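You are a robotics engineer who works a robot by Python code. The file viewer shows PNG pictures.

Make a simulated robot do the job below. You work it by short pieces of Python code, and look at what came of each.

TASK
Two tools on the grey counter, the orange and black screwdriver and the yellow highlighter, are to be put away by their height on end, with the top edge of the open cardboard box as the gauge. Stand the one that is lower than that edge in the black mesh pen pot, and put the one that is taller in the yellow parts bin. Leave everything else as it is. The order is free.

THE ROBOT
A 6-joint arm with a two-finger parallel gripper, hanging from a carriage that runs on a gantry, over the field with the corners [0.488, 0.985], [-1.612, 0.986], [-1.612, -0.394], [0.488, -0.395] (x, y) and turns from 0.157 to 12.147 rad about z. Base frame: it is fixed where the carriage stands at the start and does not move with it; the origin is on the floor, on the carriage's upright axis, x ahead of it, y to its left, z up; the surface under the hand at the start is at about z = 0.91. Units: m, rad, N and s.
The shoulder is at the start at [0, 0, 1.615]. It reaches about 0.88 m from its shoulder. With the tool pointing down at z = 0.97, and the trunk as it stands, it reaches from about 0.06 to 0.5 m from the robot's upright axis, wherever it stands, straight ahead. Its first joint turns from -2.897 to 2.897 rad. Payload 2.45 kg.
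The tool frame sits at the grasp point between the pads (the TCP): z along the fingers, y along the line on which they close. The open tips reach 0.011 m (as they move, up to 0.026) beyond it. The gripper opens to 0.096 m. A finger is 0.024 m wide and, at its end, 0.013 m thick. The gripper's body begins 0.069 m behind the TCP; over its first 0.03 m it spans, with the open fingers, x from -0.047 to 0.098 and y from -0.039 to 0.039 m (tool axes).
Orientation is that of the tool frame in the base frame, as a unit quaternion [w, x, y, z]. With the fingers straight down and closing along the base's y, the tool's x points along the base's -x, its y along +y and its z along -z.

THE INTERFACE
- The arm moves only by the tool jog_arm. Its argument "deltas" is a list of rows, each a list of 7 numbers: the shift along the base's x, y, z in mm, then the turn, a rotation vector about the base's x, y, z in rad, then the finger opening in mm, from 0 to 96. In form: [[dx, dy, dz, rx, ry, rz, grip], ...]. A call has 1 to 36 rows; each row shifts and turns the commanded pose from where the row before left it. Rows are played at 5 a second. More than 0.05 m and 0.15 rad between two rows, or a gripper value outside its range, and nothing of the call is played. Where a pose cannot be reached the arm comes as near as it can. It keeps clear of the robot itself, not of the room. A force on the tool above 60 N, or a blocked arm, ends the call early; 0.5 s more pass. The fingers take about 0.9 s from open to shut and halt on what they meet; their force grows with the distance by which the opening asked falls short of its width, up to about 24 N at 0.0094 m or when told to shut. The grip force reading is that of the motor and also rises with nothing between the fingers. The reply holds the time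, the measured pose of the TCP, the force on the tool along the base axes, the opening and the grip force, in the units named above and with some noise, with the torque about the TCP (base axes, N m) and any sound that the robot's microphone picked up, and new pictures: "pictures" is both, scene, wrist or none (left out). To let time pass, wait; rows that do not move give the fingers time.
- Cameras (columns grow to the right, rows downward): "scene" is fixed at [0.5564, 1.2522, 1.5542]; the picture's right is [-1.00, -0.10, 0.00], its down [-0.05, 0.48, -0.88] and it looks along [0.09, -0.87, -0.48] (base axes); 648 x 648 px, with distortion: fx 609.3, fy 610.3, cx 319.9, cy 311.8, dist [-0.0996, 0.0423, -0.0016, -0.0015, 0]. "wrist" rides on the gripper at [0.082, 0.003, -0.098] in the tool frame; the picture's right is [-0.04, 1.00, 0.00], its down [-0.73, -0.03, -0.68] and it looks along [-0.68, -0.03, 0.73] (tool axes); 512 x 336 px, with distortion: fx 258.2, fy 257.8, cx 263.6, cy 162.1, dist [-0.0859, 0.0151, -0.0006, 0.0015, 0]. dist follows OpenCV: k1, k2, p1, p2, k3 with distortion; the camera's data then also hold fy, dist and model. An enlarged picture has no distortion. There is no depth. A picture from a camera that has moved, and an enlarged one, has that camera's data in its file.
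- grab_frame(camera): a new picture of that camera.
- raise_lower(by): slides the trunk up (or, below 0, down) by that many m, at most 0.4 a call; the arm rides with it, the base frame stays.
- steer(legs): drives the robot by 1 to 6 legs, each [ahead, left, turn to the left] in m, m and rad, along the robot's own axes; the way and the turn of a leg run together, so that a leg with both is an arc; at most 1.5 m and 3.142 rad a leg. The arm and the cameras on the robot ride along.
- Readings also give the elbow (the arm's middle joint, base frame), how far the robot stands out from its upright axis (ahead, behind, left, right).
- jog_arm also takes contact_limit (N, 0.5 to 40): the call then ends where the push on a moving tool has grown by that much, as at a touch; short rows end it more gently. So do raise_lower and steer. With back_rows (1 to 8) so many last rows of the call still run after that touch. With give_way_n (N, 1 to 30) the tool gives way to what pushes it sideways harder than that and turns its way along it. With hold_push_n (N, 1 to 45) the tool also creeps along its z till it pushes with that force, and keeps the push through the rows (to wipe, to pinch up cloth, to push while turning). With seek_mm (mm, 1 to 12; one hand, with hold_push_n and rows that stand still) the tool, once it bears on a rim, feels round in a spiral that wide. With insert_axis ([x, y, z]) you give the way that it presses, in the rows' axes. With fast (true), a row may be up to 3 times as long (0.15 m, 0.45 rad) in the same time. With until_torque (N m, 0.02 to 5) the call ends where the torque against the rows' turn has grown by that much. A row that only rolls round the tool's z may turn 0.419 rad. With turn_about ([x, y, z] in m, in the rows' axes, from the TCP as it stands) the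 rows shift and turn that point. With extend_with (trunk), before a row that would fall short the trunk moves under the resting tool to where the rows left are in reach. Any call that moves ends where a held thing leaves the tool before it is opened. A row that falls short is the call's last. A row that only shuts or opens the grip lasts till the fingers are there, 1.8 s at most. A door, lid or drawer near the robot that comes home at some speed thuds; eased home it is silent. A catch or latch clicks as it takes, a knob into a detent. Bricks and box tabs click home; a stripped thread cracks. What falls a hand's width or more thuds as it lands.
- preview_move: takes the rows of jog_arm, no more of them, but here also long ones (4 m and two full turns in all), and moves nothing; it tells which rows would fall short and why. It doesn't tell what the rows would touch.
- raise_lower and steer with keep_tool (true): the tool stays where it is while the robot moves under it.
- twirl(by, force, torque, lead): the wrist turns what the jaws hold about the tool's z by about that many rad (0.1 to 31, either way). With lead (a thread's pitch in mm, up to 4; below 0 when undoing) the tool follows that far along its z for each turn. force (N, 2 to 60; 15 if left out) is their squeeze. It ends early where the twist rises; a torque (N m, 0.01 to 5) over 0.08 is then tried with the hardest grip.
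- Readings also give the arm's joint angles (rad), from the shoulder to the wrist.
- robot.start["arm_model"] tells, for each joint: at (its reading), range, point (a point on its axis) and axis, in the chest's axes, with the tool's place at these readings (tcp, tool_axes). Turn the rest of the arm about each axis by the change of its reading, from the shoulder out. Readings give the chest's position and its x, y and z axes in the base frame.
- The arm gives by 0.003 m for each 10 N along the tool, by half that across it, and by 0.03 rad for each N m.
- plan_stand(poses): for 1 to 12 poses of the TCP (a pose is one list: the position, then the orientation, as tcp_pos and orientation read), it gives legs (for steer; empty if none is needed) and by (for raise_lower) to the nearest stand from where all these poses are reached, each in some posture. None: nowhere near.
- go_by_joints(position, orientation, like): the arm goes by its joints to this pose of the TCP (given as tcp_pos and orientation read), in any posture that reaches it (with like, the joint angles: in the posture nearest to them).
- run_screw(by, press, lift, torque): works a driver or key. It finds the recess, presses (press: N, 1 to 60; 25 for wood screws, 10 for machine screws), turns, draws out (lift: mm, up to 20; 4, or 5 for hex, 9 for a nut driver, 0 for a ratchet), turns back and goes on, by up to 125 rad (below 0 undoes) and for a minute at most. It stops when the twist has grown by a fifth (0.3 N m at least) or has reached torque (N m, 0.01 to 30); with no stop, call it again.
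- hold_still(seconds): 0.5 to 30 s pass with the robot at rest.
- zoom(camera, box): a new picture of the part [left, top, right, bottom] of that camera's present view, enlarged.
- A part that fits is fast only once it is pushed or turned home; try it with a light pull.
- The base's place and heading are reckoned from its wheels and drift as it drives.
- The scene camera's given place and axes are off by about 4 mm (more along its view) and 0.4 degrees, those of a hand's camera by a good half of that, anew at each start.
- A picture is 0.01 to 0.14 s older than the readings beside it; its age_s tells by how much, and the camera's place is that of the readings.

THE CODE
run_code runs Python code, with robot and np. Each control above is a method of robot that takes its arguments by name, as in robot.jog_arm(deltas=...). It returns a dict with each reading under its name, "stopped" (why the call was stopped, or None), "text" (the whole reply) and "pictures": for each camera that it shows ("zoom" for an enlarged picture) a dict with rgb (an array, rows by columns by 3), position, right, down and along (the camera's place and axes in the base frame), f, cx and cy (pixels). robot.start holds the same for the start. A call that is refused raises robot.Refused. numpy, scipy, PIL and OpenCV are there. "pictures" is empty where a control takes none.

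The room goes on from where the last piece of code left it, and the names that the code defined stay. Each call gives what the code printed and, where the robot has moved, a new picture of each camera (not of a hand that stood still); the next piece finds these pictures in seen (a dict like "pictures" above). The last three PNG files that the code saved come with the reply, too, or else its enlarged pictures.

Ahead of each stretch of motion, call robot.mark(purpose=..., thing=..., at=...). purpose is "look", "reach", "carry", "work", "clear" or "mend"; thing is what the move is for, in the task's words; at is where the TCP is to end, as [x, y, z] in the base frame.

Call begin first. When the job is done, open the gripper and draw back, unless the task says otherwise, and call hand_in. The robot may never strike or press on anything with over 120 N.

Request:
begin()

```text
The code runs in /workdir/runs/start0.
t: 0.0
tcp_pos: [0.2802, 0.3302, 0.9988]
orientation: [0.0, 0.0, 1.0, 0.0]
force: [-0.2, 0.4, 0.4]
moment: [0.01, -0.01, 0.01]
grip_width: 0.096
gripper_force: 0.1
joint angles: [-0.867, 0.279, 0.0, 1.203, 0.0, -1.482, 0.867]
elbow: [0.086, 0.1006, 1.2873]
trunk travel left (down, up): [-0.569, 0.033]
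robot x, y, heading: [-0.0002, 0.0007, 0.001]
stands out: [0.332, 0.097, 0.399, 0.109]
chest position: [-0.0005, -0.0003, 1.6155]
chest axes: [[1.0, 0.0, 0.0], [0.0, 1.0, 0.0], [0.0, 0.0, 1.0]]
at 0 s; pictures: scene, wrist
```

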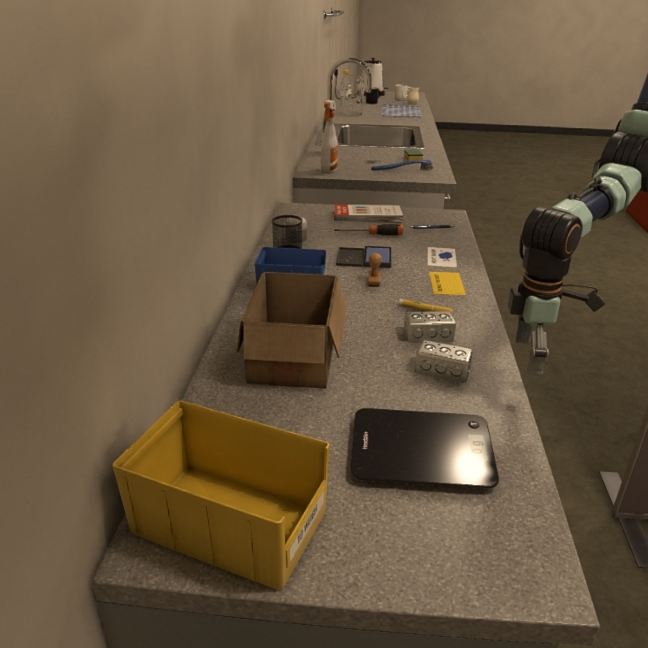

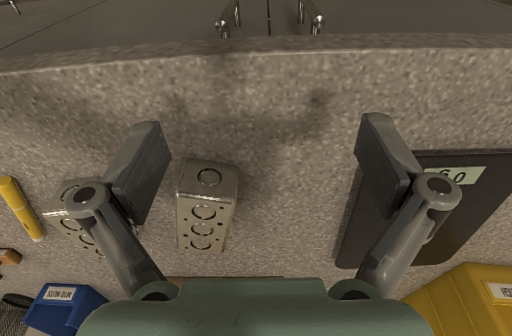

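```python
import numpy as np, cv2
from PIL import Image
s=robot.start
print(s.keys())
for k,v in s.items():
    if k not in('pictures',): print(k, v)
for c,p in s['pictures'].items():
    print(c,{k:(v if k!='rgb' else v.shape) for k,v in p.items()})
Z={}
for n,b in dict(sd=[320,180,428,288],hl=[372,252,480,360],box=[222,255,362,395]).items():
    r=robot.zoom(camera='scene',box=b)
    Z[n]=r['pictures']['zoom']
    print({k:(v if k!='rgb' else v.shape) for k,v in Z[n].items()})
    Image.fromarray(Z[n]['rgb']).save(n+'.png')
```

```text
dict_keys(['stopped', 'text', 't', 'tcp_pos', 'orientation', 'force', 'moment', 'grip_width', 'gripper_force', 'joint angles', 'elbow', 'trunk travel left (down, up)', 'robot x, y, heading', 'stands out', 'chest position', 'chest axes', 'pictures', 'arm_model'])
stopped None
text t: 0.0
tcp_pos: [0.2802, 0.3302, 0.9988]
orientation: [0.0, 0.0, 1.0, 0.0]
force: [-0.2, 0.4, 0.4]
moment: [0.01, -0.01, 0.01]
grip_width: 0.096
gripper_force: 0.1
joint angles: [-0.867, 0.279, 0.0, 1.203, 0.0, -1.482, 0.867]
elbow: [0.086, 0.1006, 1.2873]
trunk travel left (down, up): [-0.569, 0.033]
robot x, y, heading: [-0.0002, 0.0007, 0.001]
stands out: [0.332, 0.097, 0.399, 0.109]
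chest position: [-0.0005, -0.0003, 1.6155]
chest axes: [[1.0, 0.0, 0.0], [0.0, 1.0, 0.0], [0.0, 0.0, 1.0]]
t 0.0
tcp_pos [0.2802, 0.3302, 0.9988]
orientation [0.0, 0.0, 1.0, 0.0]
force [-0.2, 0.4, 0.4]
moment [0.01, -0.01, 0.01]
grip_width 0.096
gripper_force 0.1
joint angles [-0.867, 0.279, 0.0, 1.203, 0.0, -1.482, 0.867]
elbow [0.086, 0.1006, 1.2873]
trunk travel left (down, up) [-0.569, 0.033]
robot x, y, heading [-0.0002, 0.0007, 0.001]
stands out [0.332, 0.097, 0.399, 0.109]
chest position [-0.0005, -0.0003, 1.6155]
chest axes [[1.0, 0.0, 0.0], [0.0, 1.0, 0.0], [0.0, 0.0, 1.0]]
arm_model {'at': [-0.86725, 0.27908, 0.0, 1.20183, 0.0, -1.48109, 0.86725], 'range': [[-2.86234, 2.86234], [-1.15192, 2.16421], [0.0, 0.0], [0.03491, 2.56563], [-2.86234, 2.86234], [-2.00713, 0.95993], [-3.00197, 3.00197]], 'point': [[0.0, 0.0, 0.1009], [0.0, 0.0, 0.0], [0.0189, 0.0223, -0.1021], [0.0858, 0.1011, -0.3302], [0.1463, 0.1725, -0.3753], [0.2795, 0.3295, -0.3938], [0.2795, 0.3295, -0.4638]], 'axis': [[0.0, 0.0, -1.0], [0.7626, -0.6469, 0.0], [0.0, 0.0, 0.0], [0.7626, -0.6469, 0.0], [0.6443, 0.7595, -0.0897], [0.7626, -0.6469, 0.0001], [0.0, -0.0001, -1.0]], 'slides': [False, False, False, False, False, False, False], 'tcp': [0.2795, 0.3295, -0.6154], 'tool_axes': [[-1.0, 0.0, 0.0], [0.0, 1.0, -0.0001], [0.0, -0.0001, -1.0]]}
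scene {'position': array([0.5564, 1.2522, 1.5542]), 'right': array([-0.9952, -0.0976,  0.    ]), 'down': array([-0.0467,  0.4764, -0.878 ]), 'along': array([ 0.0857, -0.8738, -0.4787]), 'f': 609.3, 'cx': 319.9, 'cy': 311.8, 'fy': 610.3, 'dist': array([-0.0996,  0.0423, -0.0016, -0.0015,  0.    ]), 'model': 'radial', 'age_s': 0.043, 'rgb': (648, 648, 3)}
wrist {'position': array([0.198 , 0.3332, 1.0979]), 'right': array([3.870e-02, 9.993e-01, 1.000e-04]), 'down': array([ 0.7336, -0.0285,  0.679 ]), 'along': array([ 0.6785, -0.0262, -0.7342]), 'f': 258.2, 'cx': 263.6, 'cy': 162.1, 'fy': 257.8, 'dist': array([-0.0859,  0.0151, -0.0006,  0.0015,  0.    ]), 'model': 'radial', 'age_s': 0.036, 'rgb': (336, 512, 3)}
{'position': array([0.5564, 1.2522, 1.5542]), 'right': array([-0.9952, -0.0976,  0.    ]), 'down': array([-0.0467,  0.4764, -0.878 ]), 'along': array([ 0.0857, -0.8738, -0.4787]), 'f': 3626.8, 'cx': -0.7, 'cy': 788.9, 'age_s': 0.043, 'rgb': (648, 648, 3)}
{'position': array([0.5564, 1.2522, 1.5542]), 'right': array([-0.9952, -0.0976,  0.    ]), 'down': array([-0.0467,  0.4764, -0.878 ]), 'along': array([ 0.0857, -0.8738, -0.4787]), 'f': 3609.2, 'cx': -309.1, 'cy': 358.1, 'age_s': 0.043, 'rgb': (648, 648, 3)}
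{'position': array([0.5564, 1.2522, 1.5542]), 'right': array([-0.9952, -0.0976,  0.    ]), 'down': array([-0.0467,  0.4764, -0.878 ]), 'along': array([ 0.0857, -0.8738, -0.4787]), 'f': 2809.4, 'cx': 453.2, 'cy': 262.3, 'age_s': 0.043, 'rgb': (648, 648, 3)}
at 0 s; pictures: sd.png, hl.png, box.png
```

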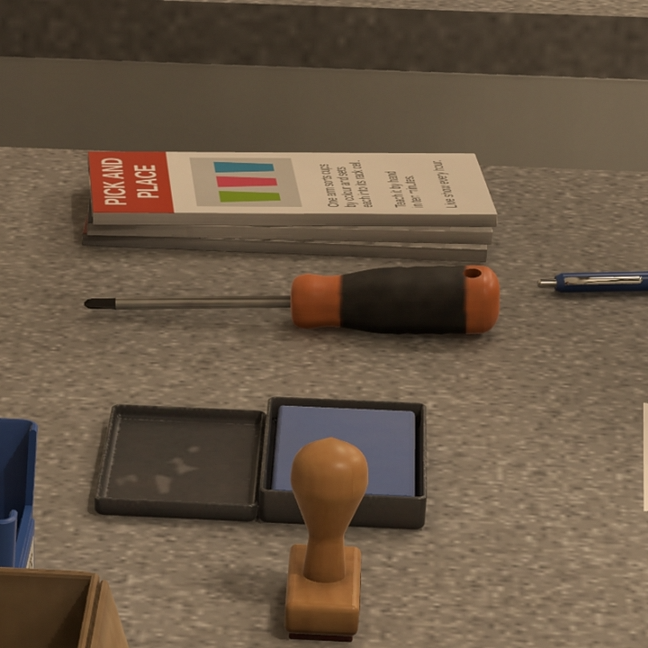

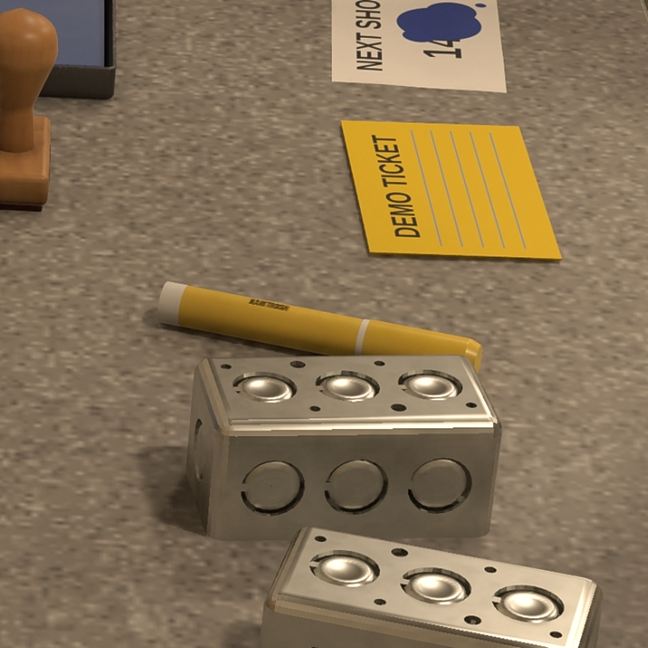

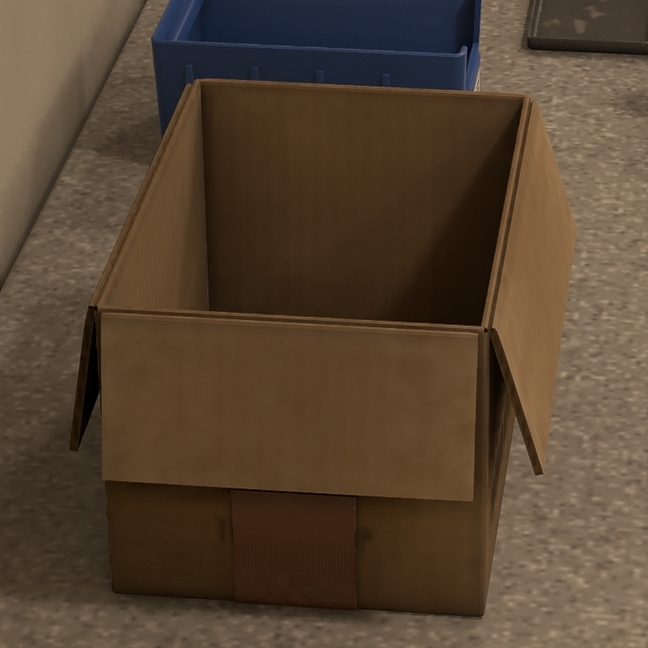

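```python
def ray(p,u,v):
    f=p['f'];fy=p.get('fy',f)
    if 'dist' in p and p['dist'] is not None:
        K=np.array([[f,0,p['cx']],[0,fy,p['cy']],[0,0,1]])
        x,y=cv2.undistortPointsIter(np.array([[[u,v]]],float),K,np.array(p['dist'],float),None,None,(3,100,1e-9))[0,0]
    else: x,y=(u-p['cx'])/f,(v-p['cy'])/fy
    d=np.array(p['along'])+x*np.array(p['right'])+y*np.array(p['down'])
    return np.array(p['position']),d/np.linalg.norm(d)
def onz(p,u,v,z):
    o,d=ray(p,u,v); return o+d*(z-o[2])/d[2]
def proj(p,X):
    X=np.array(X,float)-p['position']
    x,y,z=X@p['right'],X@p['down'],X@p['along']
    x/=z;y/=z
    if 'dist' in p:
        k1,k2,p1,p2,k3=p['dist'];r2=x*x+y*y;a=1+k1*r2+k2*r2*r2
        x,y=x*a+2*p1*x*y+p2*(r2+2*x*x),y*a+p1*(r2+2*y*y)+2*p2*x*y
    return np.array([p['f']*x+p['cx'],p.get('fy',p['f'])*y+p['cy']])
def tri(*obs):
    A=np.zeros((3,3));b=np.zeros(3);rs=[ray(*o) for o in obs]
    for o,d in rs:
        M=np.eye(3)-np.outer(d,d);A+=M;b+=M@o
    X=np.linalg.solve(A,b)
    return X,[np.linalg.norm(np.cross(X-o,d)) for o,d in rs]
np.set_printoptions(precision=4,suppress=True)
a=onz(Z['sd'],85,303,.92);b=onz(Z['sd'],500,298,.925);print('sd',a,b,np.linalg.norm(a-b))
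a=onz(Z['hl'],161,302,.918);b=onz(Z['hl'],482,358,.918);print('hl',a,b,np.linalg.norm(a-b))
for (bu,bv),(tu,tv) in [((112,592),(98,309)),((483,616),(487,329))]:
    B=onz(Z['box'],bu,bv,.91)
    for h in np.arange(.1,.2,.01):
        T=onz(Z['box'],tu,tv,.91+h);print(round(h,3),B,T,np.linalg.norm((T-B)[:2]))
for n,c,b in [('pot','scene',[236,180,344,288]),('bin','scene',[100,380,340,620]),('w0','wrist',[0,150,186,336])]:
    r=robot.zoom(camera=c,box=b)
    Z[n]=r['pictures']['zoom']
    Image.fromarray(Z[n]['rgb']).save(n+'.png')
```

```text
sd [ 0.6766 -0.3987  0.92  ] [ 0.4771 -0.4119  0.925 ] 0.20003934548502098
hl [0.4973 0.0293 0.918 ] [0.3804 0.0624 0.918 ] 0.1215139481494453
0.1 [0.7791 0.3596 0.91  ] [0.7889 0.3106 1.01  ] 0.050012790304735974
0.11 [0.7791 0.3596 0.91  ] [0.7846 0.3279 1.02  ] 0.032217588461783166
0.12 [0.7791 0.3596 0.91  ] [0.7804 0.3452 1.03  ] 0.014489637207144818
0.13 [0.7791 0.3596 0.91  ] [0.7761 0.3625 1.04  ] 0.0041483652649038855
0.14 [0.7791 0.3596 0.91  ] [0.7718 0.3798 1.05  ] 0.021441806132459624
0.15 [0.7791 0.3596 0.91  ] [0.7675 0.3971 1.06  ] 0.039211936115772686
0.16 [0.7791 0.3596 0.91  ] [0.7633 0.4144 1.07  ] 0.05701476638159121
0.17 [0.7791 0.3596 0.91  ] [0.759  0.4317 1.08  ] 0.07482696041549425
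0.18 [0.7791 0.3596 0.91  ] [0.7547 0.449  1.09  ] 0.09264311735024366
0.19 [0.7791 0.3596 0.91  ] [0.7504 0.4663 1.1   ] 0.11046131968972038
0.1 [0.6321 0.3613 0.91  ] [0.6355 0.3113 1.01  ] 0.05011936194941145
0.11 [0.6321 0.3613 0.91  ] [0.6341 0.3286 1.02  ] 0.03277288332187884
0.12 [0.6321 0.3613 0.91  ] [0.6326 0.3459 1.03  ] 0.015434332766982663
0.13 [0.6321 0.3613 0.91  ] [0.6311 0.3632 1.04  ] 0.002102541893402959
0.14 [0.6321 0.3613 0.91  ] [0.6297 0.3805 1.05  ] 0.01930461200294291
0.15 [0.6321 0.3613 0.91  ] [0.6282 0.3978 1.06  ] 0.03664642839996701
0.16 [0.6321 0.3613 0.91  ] [0.6268 0.4151 1.07  ] 0.05399350601769382
0.17 [0.6321 0.3613 0.91  ] [0.6253 0.4324 1.08  ] 0.07134200710248258
0.18 [0.6321 0.3613 0.91  ] [0.6239 0.4496 1.09  ] 0.08869109634263005
0.19 [0.6321 0.3613 0.91  ] [0.6224 0.4669 1.1   ] 0.10604048505747127
at 0 s; pictures: pot.png, bin.png, w0.png
```

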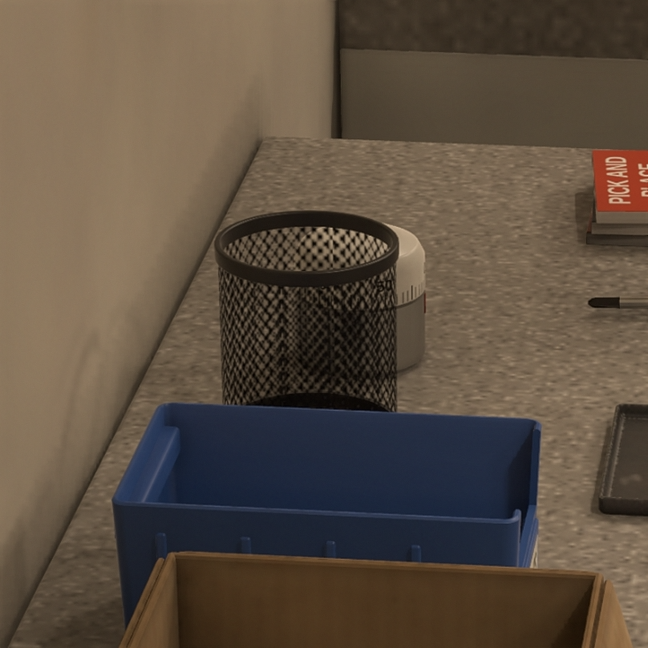

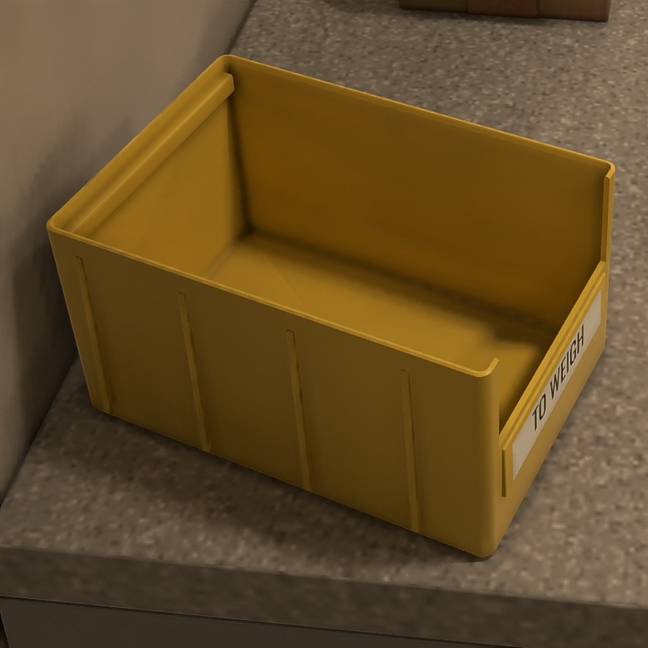

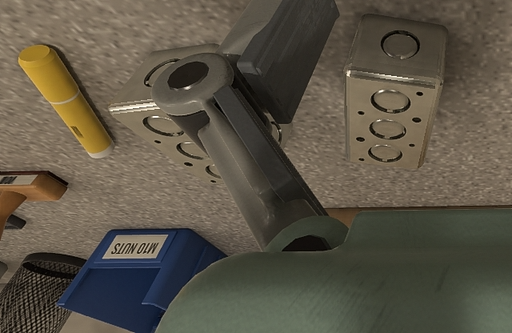

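```python
from scipy.optimize import least_squares
from scipy.spatial.transform import Rotation as Rot
print('band',tri((Z['hl'],362,338),(Z['w0'],66,99)))
print('white end',tri((Z['hl'],163,302),(Z['w0'],102,152)))
print('cap end',tri((Z['hl'],480,358),(Z['w0'],34,54)))
print('wrist only', onz(Z['w0'],102,152,.918),onz(Z['w0'],34,54,.918))
th=np.linspace(0,2*np.pi,360)
def circ(p,x,y,z,r): return np.array([proj(p,[x+r*np.cos(t),y+r*np.sin(t),z]) for t in th])
def res(q):
    x,y,r,h=q
    c=circ(Z['pot'],x,y,.91+h,r);b=circ(Z['pot'],x,y,.915,r-.003)
    return [c[:,0].min()-215.5,c[:,0].max()-399,c[:,1].min()-211,c[:,1].max()-275,b[:,1].min()-393]
o=least_squares(res,[.8,-.27,.04,.1]);print('pot',o.x,o.fun)
# bin
for nm,(bu,bv),(tu,tv) in [('nl',(95,408),(48,224)),('nr',(487,557),(487,376))]:
    B=onz(Z['bin'],bu,bv,.91)
    for h in (.11,.12,.125,.13):print(nm,h,B,onz(Z['bin'],tu,tv,.91+h))
for uv in [(48,224),(487,376),(614,163),(225,55)]:print(onz(Z['bin'],*uv,1.035))
print('box top',[onz(Z['box'],*uv,1.039) for uv in [(98,309),(487,329),(528,96),(195,80)]])
print('blue',[onz(Z['pot'],*uv,.985) for uv in [(114,500),(518,520),(540,421),(160,404)]])
print('stamp',onz(Z['sd'],322,638,.91))
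print('ebox',[onz(Z['hl'],*uv,.91) for uv in [(210,537),(490,537)]],[onz(Z['hl'],*uv,.958) for uv in [(222,430),(500,425),(470,357),(200,357)]])
M=s['arm_model']
def fk(q,allp=False):
    R=np.eye(3);t=np.zeros(3);pts=[]
    for i in range(7):
        ax=np.array(M['axis'][i]);p=np.array(M['point'][i])
        pts.append(R@p+t)
        if np.linalg.norm(ax)<.5: continue
        Ri=Rot.from_rotvec(ax/np.linalg.norm(ax)*(q[i]-M['at'][i])).as_matrix()
        t=t+R@(p-Ri@p);R=R@Ri
    P=R@np.array(M['tcp'])+t;RR=R@np.array(M['tool_axes']).T
    return (P,RR,pts) if allp else (P,RR)
def ik(P,R,chest,q0):
    idx=[0,1,3,4,5,6]
    def f(x):
        q=np.zeros(7);q[idx]=x;p,r=fk(q)
        return np.r_[p+chest-P,0.3*Rot.from_matrix(r@R.T).as_rotvec()]
    rg=np.array(M['range'])[idx]
    o=least_squares(f,np.clip(np.array(q0)[idx],rg[:,0]+1e-3,rg[:,1]-1e-3),bounds=(rg[:,0],rg[:,1]))
    q=np.zeros(7);q[idx]=o.x;return q,np.linalg.norm(o.fun)
r=robot.zoom(camera='scene',box=[480,240,630,390]);Z['hand']=r['pictures']['zoom'];Image.fromarray(Z['hand']['rgb']).save('hand.png')
```

```text
band (array([0.422 , 0.0325, 0.9171]), [np.float64(0.007833344685179829), np.float64(0.007833344685179907)])
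white end (array([0.4957, 0.0068, 0.9155]), [np.float64(0.008145325289431909), np.float64(0.008145325289431992)])
cap end (array([0.379 , 0.0412, 0.9146]), [np.float64(0.007074496130416136), np.float64(0.0070744961304162355)])
wrist only [ 0.5038 -0.0059  0.918 ] [0.3824 0.0331 0.918 ]
pot [ 0.7897 -0.2474  0.0402  0.0913] [-0.069   0.0691  0.2039 -0.1951 -0.    ]
nl 0.11 [0.862  0.7189 0.91  ] [0.8737 0.7051 1.02  ]
nl 0.12 [0.862  0.7189 0.91  ] [0.8677 0.7154 1.03  ]
nl 0.125 [0.862  0.7189 0.91  ] [0.8648 0.7205 1.035 ]
nl 0.13 [0.862  0.7189 0.91  ] [0.8618 0.7256 1.04  ]
nr 0.11 [0.6504 0.7839 0.91  ] [0.648  0.7768 1.02  ]
nr 0.12 [0.6504 0.7839 0.91  ] [0.6463 0.7857 1.03  ]
nr 0.125 [0.6504 0.7839 0.91  ] [0.6454 0.7902 1.035 ]
nr 0.13 [0.6504 0.7839 0.91  ] [0.6445 0.7946 1.04  ]
[0.8648 0.7205 1.035 ]
[0.6454 0.7902 1.035 ]
[0.6037 0.6518 1.035 ]
[0.8213 0.5849 1.035 ]
box top [array([0.7765, 0.3608, 1.039 ]), array([0.6313, 0.3615, 1.039 ]), array([0.6312, 0.1601, 1.039 ]), array([0.7765, 0.1579, 1.039 ])]
blue [array([ 0.8291, -0.0026,  0.985 ]), array([0.6735, 0.0007, 0.985 ]), array([ 0.6738, -0.0958,  0.985 ]), array([ 0.8287, -0.0984,  0.985 ])]
stamp [ 0.5551 -0.0624  0.91  ]
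ebox [array([0.4827, 0.1861, 0.91  ]), array([0.3875, 0.1768, 0.91  ])] [array([0.4823, 0.1964, 0.958 ]), array([0.3899, 0.184 , 0.958 ]), array([0.3955, 0.1369, 0.958 ]), array([0.4883, 0.146 , 0.958 ])]
at 0 s; pictures: hand.png
```

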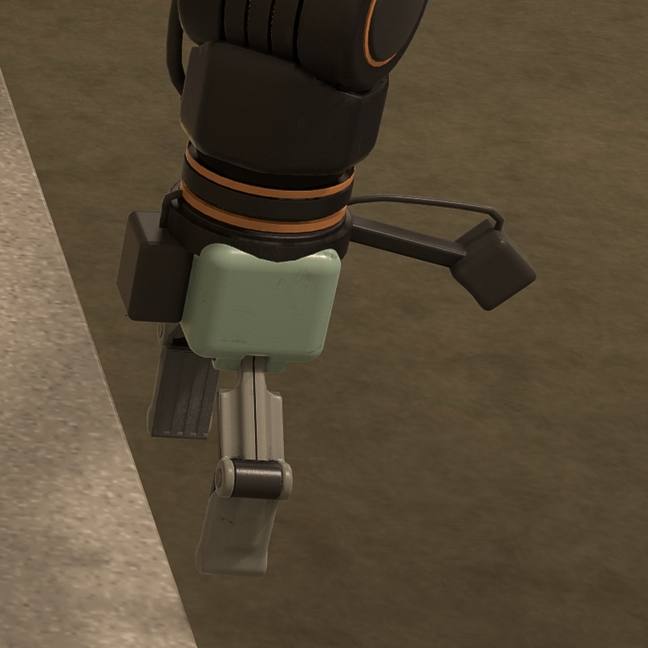

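```python
T0=np.array([0.2800,0.3302,0.9995])
for yy in (-.048,.048,.061):
    for xx in (-.012,.012):
        X=T0+[xx,yy,-.011];print(xx,yy,proj(Z['hand'],X),proj(s['pictures']['wrist'],X))
for n,c,b in [('w1','wrist',[110,100,290,270]),('w2','wrist',[330,100,512,290]),('eb','scene',[390,300,560,470])]:
    r=robot.zoom(camera=c,box=b)
    Z[n]=r['pictures']['zoom']
    Image.fromarray(Z[n]['rgb']).save(n+'.png')
```

```text
-0.012 -0.048 [210.5043 419.0522] [168.6067 119.8415]
0.012 -0.048 [154.3061 416.2857] [180.436  155.2905]
-0.012 0.048 [259.8441 541.5455] [359.5466 113.4451]
0.012 0.048 [198.8866 538.3006] [350.6622 150.2699]
-0.012 0.061 [267.1628 559.7155] [385.1935 112.8968]
0.012 0.061 [205.4982 556.3963] [373.6007 149.6362]
at 0 s; pictures: w1.png, w2.png, eb.png
```

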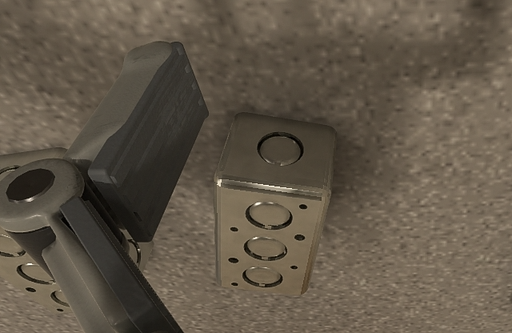

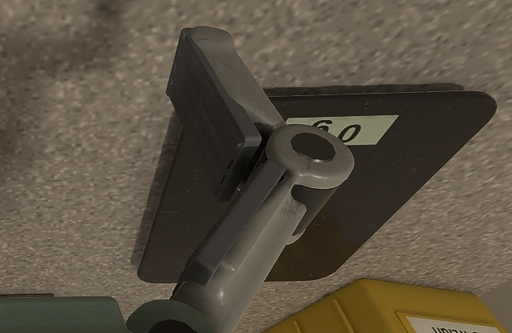

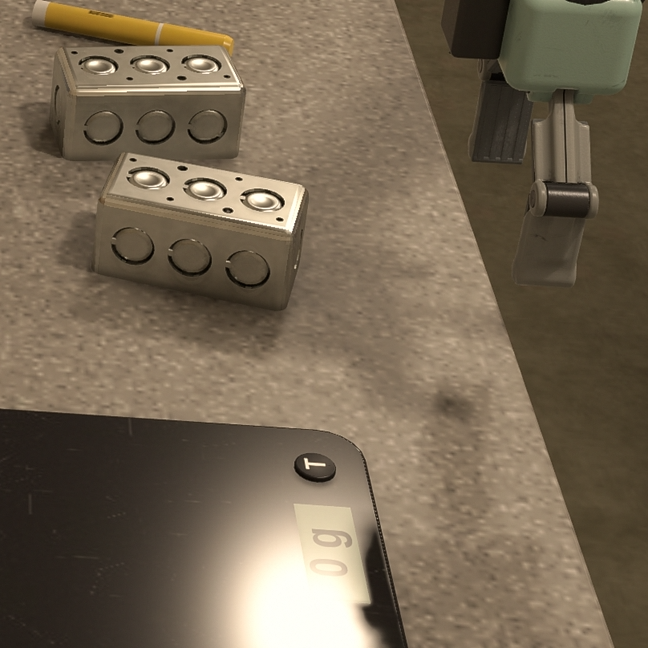

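```python
def fix(p,pitch=0.0068,yaw=0.0):
    p=dict(p);Rr=Rot.from_rotvec(np.array(p['right'])*pitch+np.array(p['down'])*yaw)
    for k in('right','down','along'):p[k]=Rr.apply(p[k])
    return p
print(proj(fix(Z['hand']),T0+[-.012,-.048,-.011]),proj(fix(Z['hand']),T0+[-.012,.061,-.011]))
F={k:fix(Z[k]) for k in('sd','hl','box','pot','bin','eb','hand')}
print('band',tri((F['hl'],362,338),(Z['w0'],66,99)))
print('white end',tri((F['hl'],163,302),(Z['w0'],102,152)))
print('cap end',tri((F['hl'],480,358),(Z['w0'],34,54)))
for a,b in [((262,201),(269,215)),((205,189),(265,248)),((149,179),(262,277))]:print('ebox top',tri((F['eb'],*a),(Z['w1'],*b)))
print('ebox bottom corner',tri((F['eb'],286,309),(Z['w1'],335,127)))
print('scale 0',tri((F['eb'],331,567),(Z['w2'],349,133)))
def res(q):
    x,y,r,h=q
    c=circ(F['pot'],x,y,.91+h,r);b=circ(F['pot'],x,y,.915,r-.003)
    return [c[:,0].min()-215.5,c[:,0].max()-399,c[:,1].min()-211,c[:,1].max()-275,b[:,1].min()-393]
o=least_squares(res,[.8,-.27,.04,.1]);print('pot',o.x,o.fun)
print('sd',onz(F['sd'],85,303,.92),onz(F['sd'],500,298,.925))
print('hl',onz(F['hl'],161,302,.918),onz(F['hl'],482,358,.918))
print('box top',[onz(F['box'],*uv,1.039) for uv in [(98,309),(487,329),(528,96),(195,80)]])
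R0=np.diag([-1.,1,-1])
def ori(yaw,tilt): # tilt>0: fingers point to +x
    return (Rot.from_euler('z',yaw,degrees=True)*Rot.from_euler('y',-tilt,degrees=True)).as_matrix()@R0
print(ori(0,45))
for base in [(0.33,-0.12),(0.36,-0.2),(0.32,-0.25),(0.30,-0.15)]:
  for zc in (1.6155,1.55):
    ch=np.array([*base,zc]);q=np.array(M['at']);print(base,zc)
    for nm,P,R in [('pre',[.53,0,1.02],ori(-16,-40)),('g',[.485,.01,.935],ori(-16,-40)),('pot',[.79,-.28,1.04],ori(-16,50)),('sd',[.53,-.45,.94],ori(4,0))]:
        q,e=ik(np.array(P),R,ch,q);print('  ',nm,q,round(e,4))
```

```text
[210.7855 436.1097] [267.8181 576.9173]
band (array([0.4223, 0.0302, 0.9211]), [np.float64(0.003211405427870944), np.float64(0.003211405427870812)])
white end (array([0.4961, 0.0042, 0.9195]), [np.float64(0.003423886040863786), np.float64(0.0034238860408639894)])
cap end (array([0.3791, 0.0393, 0.9188]), [np.float64(0.0024905413713540744), np.float64(0.0024905413713540085)])
ebox top (array([0.3902, 0.2713, 0.9536]), [np.float64(0.0020790165345872954), np.float64(0.0020790165345872954)])
ebox top (array([0.4178, 0.2639, 0.9545]), [np.float64(0.002082683791623027), np.float64(0.002082683791623018)])
ebox top (array([0.4456, 0.2569, 0.9551]), [np.float64(0.002569574474149326), np.float64(0.0025695744741489456)])
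ebox bottom corner (array([0.3763, 0.3014, 0.9081]), [np.float64(0.0007993432155547291), np.float64(0.0007993432155548264)])
scale 0 (array([0.3837, 0.5199, 0.929 ]), [np.float64(0.001221564059700717), np.float64(0.0012215640597006616)])
pot [ 0.7941 -0.2769  0.041   0.0924] [-0.2482  0.2489  0.7479 -0.7154 -0.    ]
sd [ 0.6792 -0.4329  0.92  ] [ 0.476  -0.4464  0.925 ]
hl [0.497  0.0089 0.918 ] [0.3786 0.043  0.918 ]
box top [array([0.7795, 0.3464, 1.039 ]), array([0.6325, 0.3473, 1.039 ]), array([0.6327, 0.1405, 1.039 ]), array([0.7802, 0.1381, 1.039 ])]
[[-0.7071  0.      0.7071]
 [ 0.      1.      0.    ]
 [-0.7071  0.     -0.7071]]
(0.33, -0.12) 1.6155
   pre [-0.2415  0.0371  0.      1.3842  0.3651 -2.0071  0.5795] 0.0114
   g [-0.3013  0.0189  0.      1.1308  0.3665 -1.7492  0.5336] 0.0
   pot [ 0.3645 -0.0421  0.      1.475   0.122  -0.5655 -0.158 ] 0.0
   sd [ 1.026   0.1858  0.      1.1271  0.0001 -1.313  -1.0958] 0.0
(0.33, -0.12) 1.55
   pre [-0.2775 -0.035   0.      1.5797  0.4156 -2.0071  0.6722] 0.0651
   g [-0.3013 -0.0664  0.      1.4594  0.3937 -1.9754  0.6276] 0.0
   pot [ 0.3645 -0.0698  0.      1.721   0.0926 -0.7826 -0.1206] 0.0
   sd [ 1.026   0.1317  0.      1.4199  0.0001 -1.5516 -1.0959] 0.0
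(0.36, -0.2) 1.6155
   pre [-0.4824  0.0359  0.      1.4124  0.4974 -1.9479  0.8281] 0.0
   g [-0.5776  0.0403  0.      1.1056  0.5087 -1.6386  0.7617] 0.0
   pot [ 0.124  -0.179   0.      1.6107 -0.2192 -0.5761  0.285 ] 0.0
   sd [ 0.9737 -0.068   0.      1.4313  0.0001 -1.3635 -1.0435] 0.0
(0.36, -0.2) 1.55
   pre [-0.5099 -0.0174  0.      1.6244  0.5507 -2.0071  0.9435] 0.0341
   g [-0.5776 -0.0465  0.      1.4384  0.5303 -1.8525  0.8855] 0.0
   pot [ 0.124  -0.2069  0.      1.8524 -0.1682 -0.7861  0.2197] 0.0
   sd [ 0.9737 -0.1086  0.      1.6922  0.0001 -1.5837 -1.0436] 0.0
(0.32, -0.25) 1.6155
   pre [-0.5458  0.2196  0.      1.1782  0.5175 -1.8732  0.8603] 0.0
   g [-0.6312  0.2546  0.      0.8176  0.5327 -1.5508  0.7668] 0.0
   pot [-0.0545 -0.0717  0.      1.5063 -0.436  -0.6363  0.5779] 0.0
   sd [ 0.7611 -0.1028  0.      1.4669  0.0001 -1.3642 -0.831 ] 0.0
(0.32, -0.25) 1.55
   pre [-0.5551  0.1802  0.      1.4118  0.5671 -2.0071  0.9786] 0.0172
   g [-0.6312  0.1369  0.      1.222   0.5481 -1.7971  0.9146] 0.0
   pot [-0.0545 -0.099   0.      1.7509 -0.3445 -0.8375  0.455 ] 0.0
   sd [ 0.7611 -0.1432  0.      1.7258  0.0001 -1.5827 -0.831 ] 0.0
(0.3, -0.15) 1.6155
   pre [-0.293   0.1471  0.      1.2754  0.394  -2.0057  0.6318] 0.0
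   g [-0.3587  0.1421  0.      0.9769  0.3965 -1.7013  0.5709] 0.0
   pot [ 0.2494  0.0145  0.      1.4124 -0.0434 -0.555   0.0561] 0.0
   sd [ 0.9168  0.16    0.      1.1617  0.0001 -1.3218 -0.9866] 0.0
(0.3, -0.15) 1.55
   pre [-0.3207  0.1059  0.      1.4238  0.4437 -2.0071  0.714 ] 0.0548
   g [-0.3587  0.0444  0.      1.3362  0.4234 -1.9416  0.6783] 0.0
   pot [ 0.2494 -0.0145  0.      1.6618 -0.0326 -0.7752  0.0425] 0.0
   sd [ 0.9168  0.1083  0.      1.4493  0.0001 -1.5577 -0.9866] 0.0
at 0 s; pictures: none, as the robot has not moved
```

```python
ch=np.array([.245,-.14,1.6155]);q=np.array(M['at']);ok=True
for nm,P,R in [('pre',[.51,0.003,.99],ori(-16,-38)),('g',[.485,.01,.935],ori(-16,-38)),('pot',[.79,-.28,1.03],ori(-16,50)),('potup',[.79,-.28,1.15],ori(-16,50)),('sd',[.53,-.445,.935],ori(4,0))]:
    q,e=ik(np.array(P),R,ch,q);print('  ',nm,q,round(e,4));ok&=e<1e-3
if ok:
    robot.mark(purpose='reach',thing='yellow highlighter',at=[0.485,0.01,0.937])
    r=robot.steer(legs=[[0.245,-0.14,0]]);print(r['text']);last=r
```

```text
pre [-0.2599  0.2644  0.      1.0275  0.3368 -1.8661  0.5421] 0.0
   g [-0.294   0.2981  0.      0.7705  0.3415 -1.6451  0.4969] 0.0
   pot [ 0.2396  0.1959  0.      1.1512 -0.0665 -0.4758  0.0847] 0.0
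   potup [ 0.2396  0.1461  0.      1.6153 -0.0391 -0.8897  0.0502] 0.0
   sd [ 0.8194  0.3058  0.      0.9373  0.0001 -1.2432 -0.8892] 0.0
t: 2.1
tcp_pos: [0.5217, 0.1848, 0.9995]
orientation: [0.0, 0.002, 1.0, 0.0]
force: [0.3, 1.4, -0.7]
moment: [-0.02, 0.0, -0.04]
grip_width: 0.096
gripper_force: 0.1
joint angles: [-0.867, 0.279, 0.0, 1.203, 0.0, -1.482, 0.867]
elbow: [0.3269, -0.0406, 1.2852]
trunk travel left (down, up): [-0.569, 0.033]
robot x, y, heading: [0.2403, -0.1438, -0.007]
stands out: [0.332, 0.097, 0.399, 0.109]
chest position: [0.2413, -0.1449, 1.6148]
chest axes: [[1.0, -0.0041, -0.0001], [0.0041, 1.0, 0.0], [0.0001, 0.0, 1.0]]
at 2 s; pictures: scene, wrist
```

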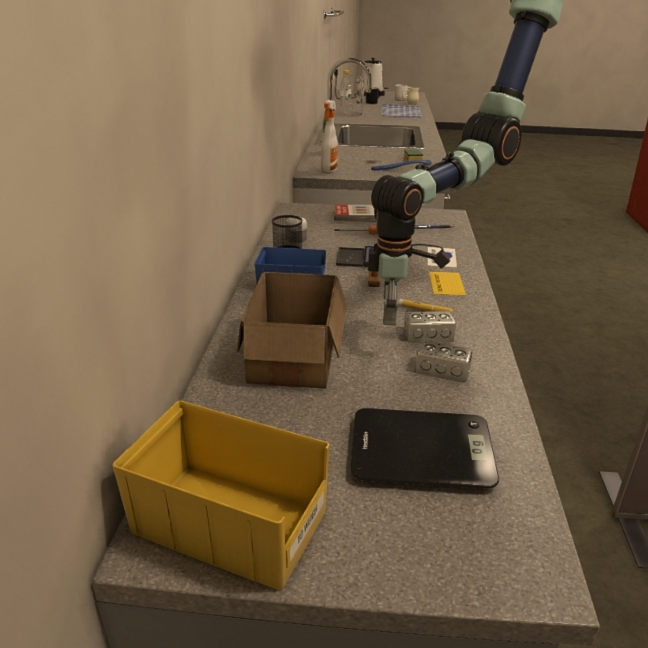

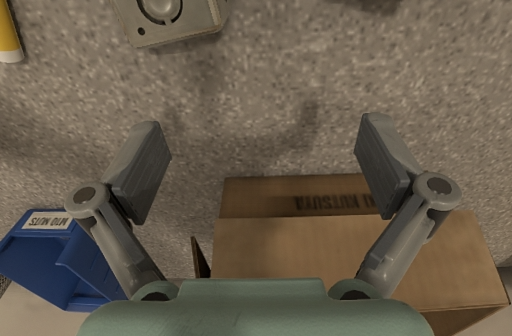

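```python
W1=seen['wrist']
print('white end',onz(W1,11,58,.918),tri((Z['w0'],102,152),(W1,11,58)))
print('box bottom',onz(W1,224,177,.91),'top corner',tri((W1,511,303),(F['box'],487,329)))
def quatR(q): return Rot.from_quat([q[1],q[2],q[3],q[0]]).as_matrix()
def pose(r): return np.array(r['tcp_pos']),quatR(r['orientation'])
def rows_from(P0,R0_,Ps,Rs,gs):
    rows=[];p,R=P0,R0_
    for P,Rn,g in zip(Ps,Rs,gs):
        rows.append([*((P-p)*1000),*Rot.from_matrix(Rn@R.T).as_rotvec(),float(g)]);p,R=P,Rn
    return [[float(x) for x in r_] for r_ in rows]
def bez(ctrl,t):
    c=[np.array(x,float) for x in ctrl]
    while len(c)>1:c=[(1-t)*a+t*b for a,b in zip(c[:-1],c[1:])]
    return c[0]
def ease(t): t=np.clip(t,0,1);return 0.5*t+0.5*t*t*(3-2*t)
def path(r,ctrl,R1,g0,g1,n,rot=(0,1),gr=(0,1)):
    P0,Ra=pose(r);rv=Rot.from_matrix(R1@Ra.T).as_rotvec()
    ts=np.arange(1,n+1)/n
    Ps=[bez([P0]+list(ctrl),ease(t)) for t in ts]
    Rs=[Rot.from_rotvec(rv*ease((t-rot[0])/(rot[1]-rot[0]))).as_matrix()@Ra for t in ts]
    gs=[g0+(g1-g0)*np.clip((t-gr[0])/(gr[1]-gr[0]),0,1) for t in ts]
    rows=rows_from(P0,Ra,Ps,Rs,gs);a=np.array(rows)
    print('max step',np.linalg.norm(a[:,:3],axis=1).max(),np.linalg.norm(a[:,3:6],axis=1).max())
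    return rows,Ps,Rs
rows,Ps,Rs=path(last,[[.505,.06,1.01],[.497,.006,.985]],ori(-17,-38),96,44,8,rot=(0.05,1))
pv=robot.preview_move(deltas=rows);print(pv['text'])
print('stamp',onz(F['sd'],322,638,.91),onz(F['sd'],330,472,.97))
```

```text
white end [ 0.4927 -0.0012  0.918 ] (array([0.4904, 0.0082, 0.9261]), [np.float64(0.0006475804610944083), np.float64(0.000647580461094481)])
box bottom [0.6322 0.1379 0.91  ] top corner (array([0.6323, 0.3535, 1.0431]), [np.float64(0.0006431684805073514), np.float64(0.0006431684805073277)])
max step 30.324024567431593 0.1180181729885072
every row is in reach
stamp [ 0.5555 -0.0852  0.91  ] [ 0.5554 -0.1164  0.97  ]
at 2 s; pictures: scene, wrist
```

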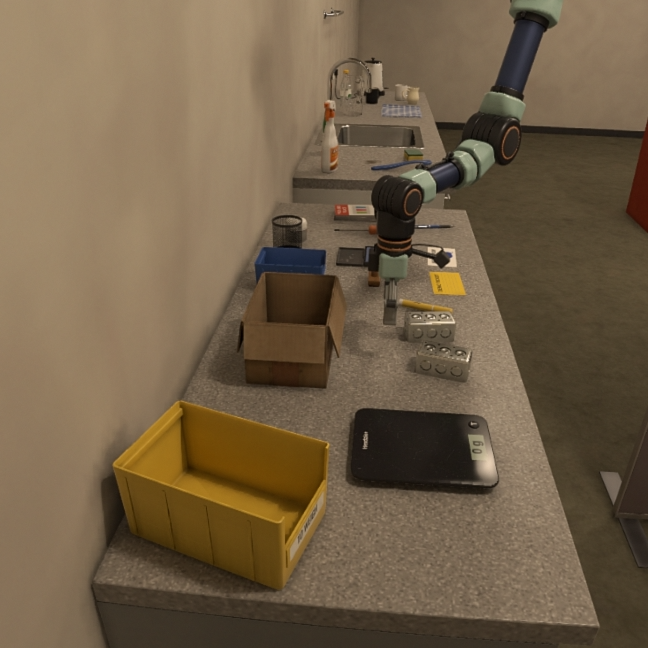

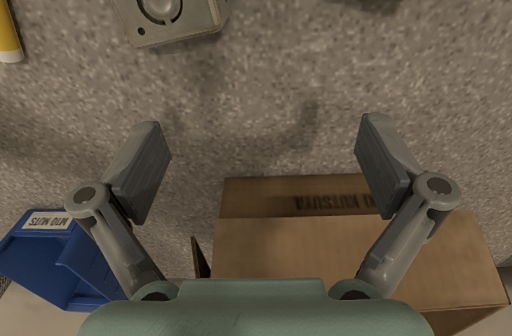

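```python
robot.mark(purpose='reach',thing='yellow highlighter',at=[0.485,0.008,0.937])
r=robot.jog_arm(deltas=rows,pictures='both');print(r['text']);last=r;W2=r['pictures']['wrist']
Z['s2']=robot.zoom(camera='scene',box=[352,232,460,340])['pictures']['zoom'];Image.fromarray(Z['s2']['rgb']).save('s2.png')
Image.fromarray(W2['rgb']).resize((1536,1008),Image.LANCZOS).save('W2.png')
```

```text
t: 4.1
tcp_pos: [0.4981, 0.0064, 0.9858]
orientation: [-0.322, 0.14, 0.935, 0.048]
force: [-0.7, -0.9, -0.7]
moment: [-0.02, 0.02, 0.0]
grip_width: 0.0441
gripper_force: 0.0
joint angles: [-0.281, 0.244, 0.0, 1.042, 0.354, -1.85, 0.574]
elbow: [0.3597, -0.1113, 1.2815]
joints allow a turn about the tool's z of: [2.443, -3.491]
trunk travel left (down, up): [-0.569, 0.033]
robot x, y, heading: [0.2408, -0.144, -0.007]
stands out: [0.445, 0.094, 0.191, 0.109]
chest position: [0.2418, -0.1451, 1.6148]
chest axes: [[1.0, -0.0041, 0.0], [0.0041, 1.0, 0.0001], [0.0, -0.0001, 1.0]]
at 4 s; pictures: scene, wrist, s2.png, W2.png
```

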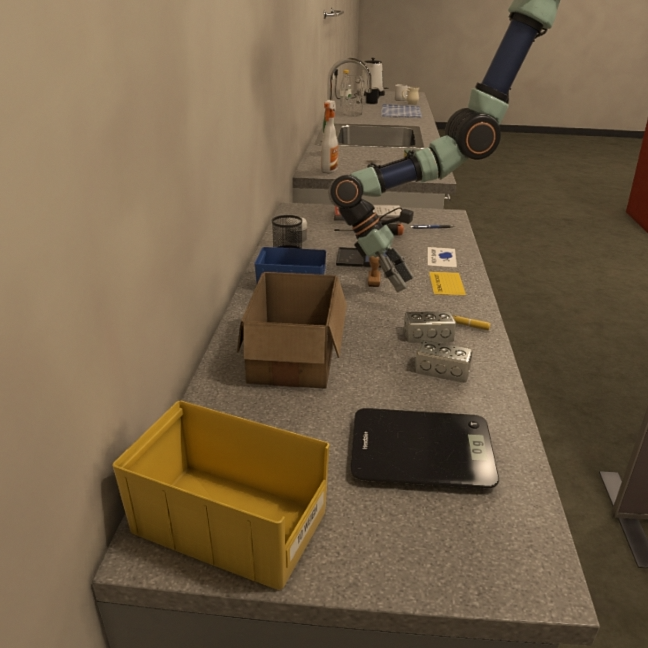

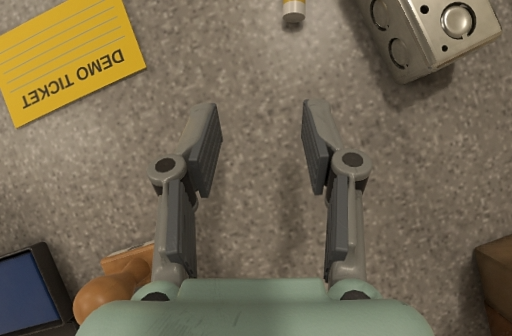

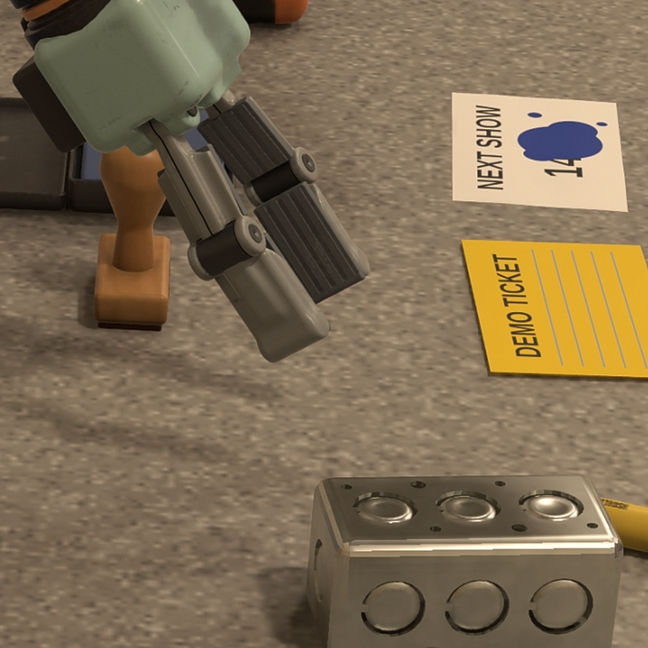

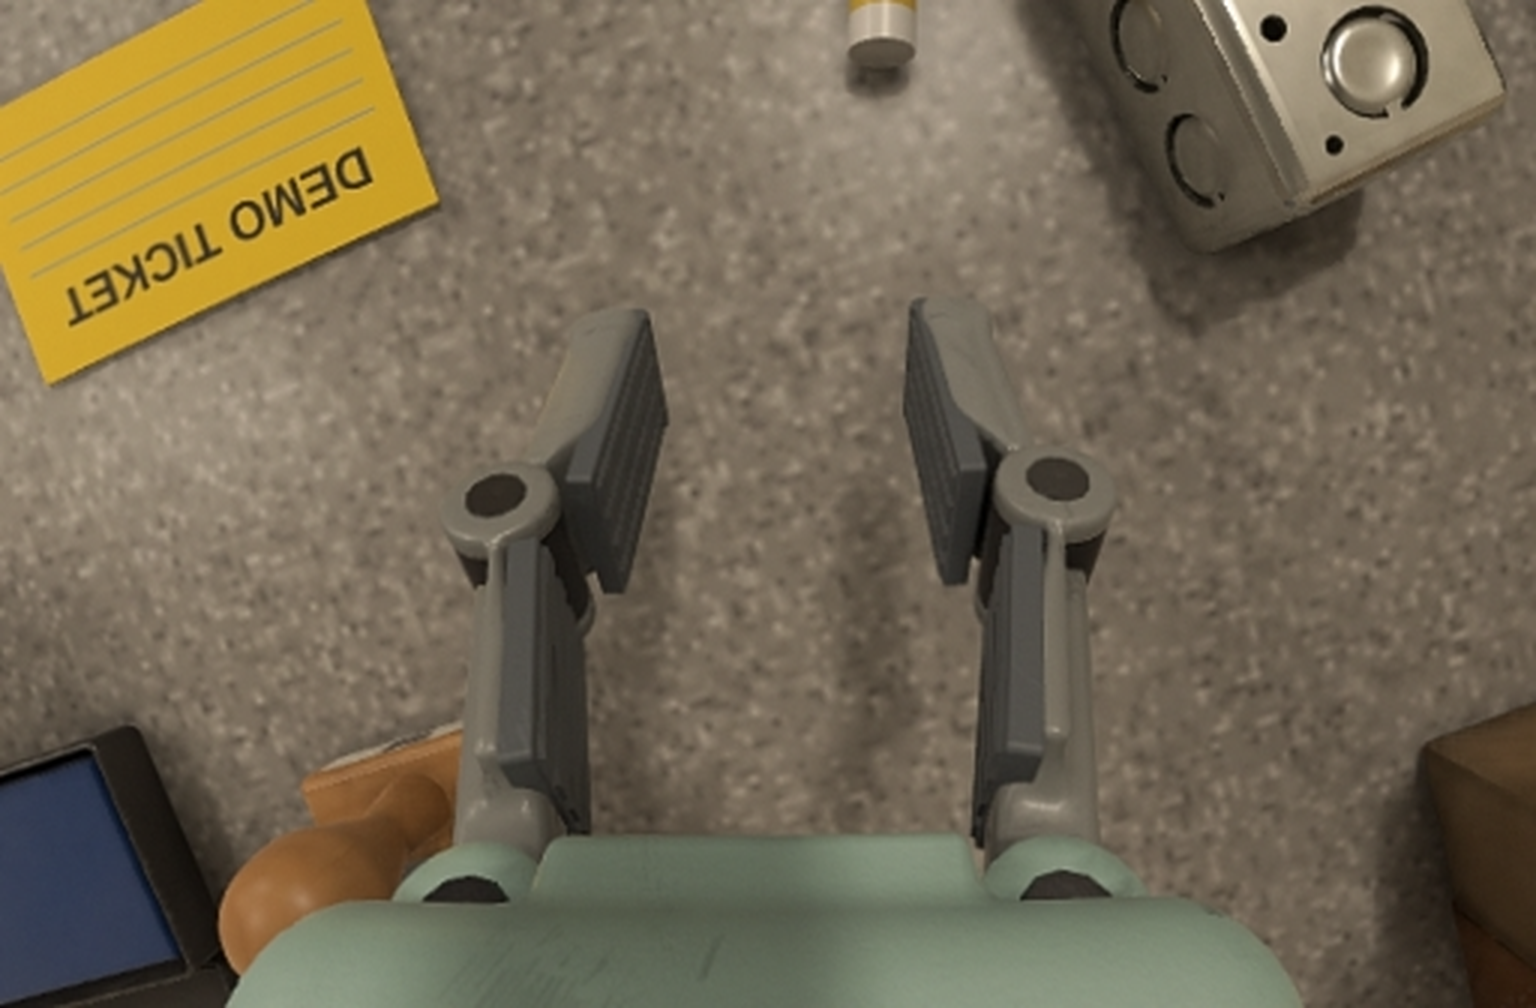

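```python
for n,c,b in [('hl2','scene',[400,270,508,378]),('pot2','scene',[236,180,344,288]),('w3','wrist',[230,0,360,85])]:
    Z[n]=robot.zoom(camera=c,box=b)['pictures']['zoom']
    Image.fromarray(Z[n]['rgb']).save(n+'.png')
u=lambda x:(x+.5)/3-.5
print('white end',onz(W2,u(882),u(52),.918))
print('ticket',tri((W2,u(439),u(204)),(F['hl'],369,252)),tri((W2,u(50),u(384)),(F['hl'],342,121)))
print(onz(W2,u(439),u(204),.91),onz(F['hl'],369,252,.91))
print('ebox hole',tri((W2,u(1334),u(145)),(W1,141.5,31.5)),tri((W2,u(1334),u(145)),(F['hl'],226,367)))
P,R=pose(last)
for yy in (-.022,.022,.035):
    for xx in (-.012,.012):
        X=P+R@[xx,yy,.024];print(xx,yy,proj(fix(Z['s2']),X),proj(W2,X)*3+1)
```

```text
white end [0.4138 0.0563 0.918 ]
ticket (array([ 0.4098, -0.0647,  0.9083]), [np.float64(0.0026702554553339323), np.float64(0.0026702554553337133)]) (array([ 0.4126, -0.1979,  0.9056]), [np.float64(0.0023997590630272783), np.float64(0.0023997590630273303)])
[ 0.4076 -0.0648  0.91  ] [ 0.4128 -0.0586  0.91  ]
ebox hole (array([0.4748, 0.1251, 0.961 ]), [np.float64(0.0013886702198261818), np.float64(0.0013886702198261543)]) (array([0.4771, 0.1295, 0.9556]), [np.float64(0.001623568618785789), np.float64(0.0016235686187859115)])
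-0.012 -0.022 [313.6172 300.1789] [686.5977 419.9586]
0.012 -0.022 [364.6309 273.1468] [669.2411 314.0381]
-0.012 0.022 [281.5702 347.0378] [908.3184 412.7869]
0.012 0.022 [333.6291 319.7517] [916.2806 305.0489]
-0.012 0.035 [271.7739 361.362 ] [974.0744 410.8373]
0.012 0.035 [324.149 334.003] [989.5388 302.9586]
at 4 s; pictures: hl2.png, pot2.png, w3.png
```

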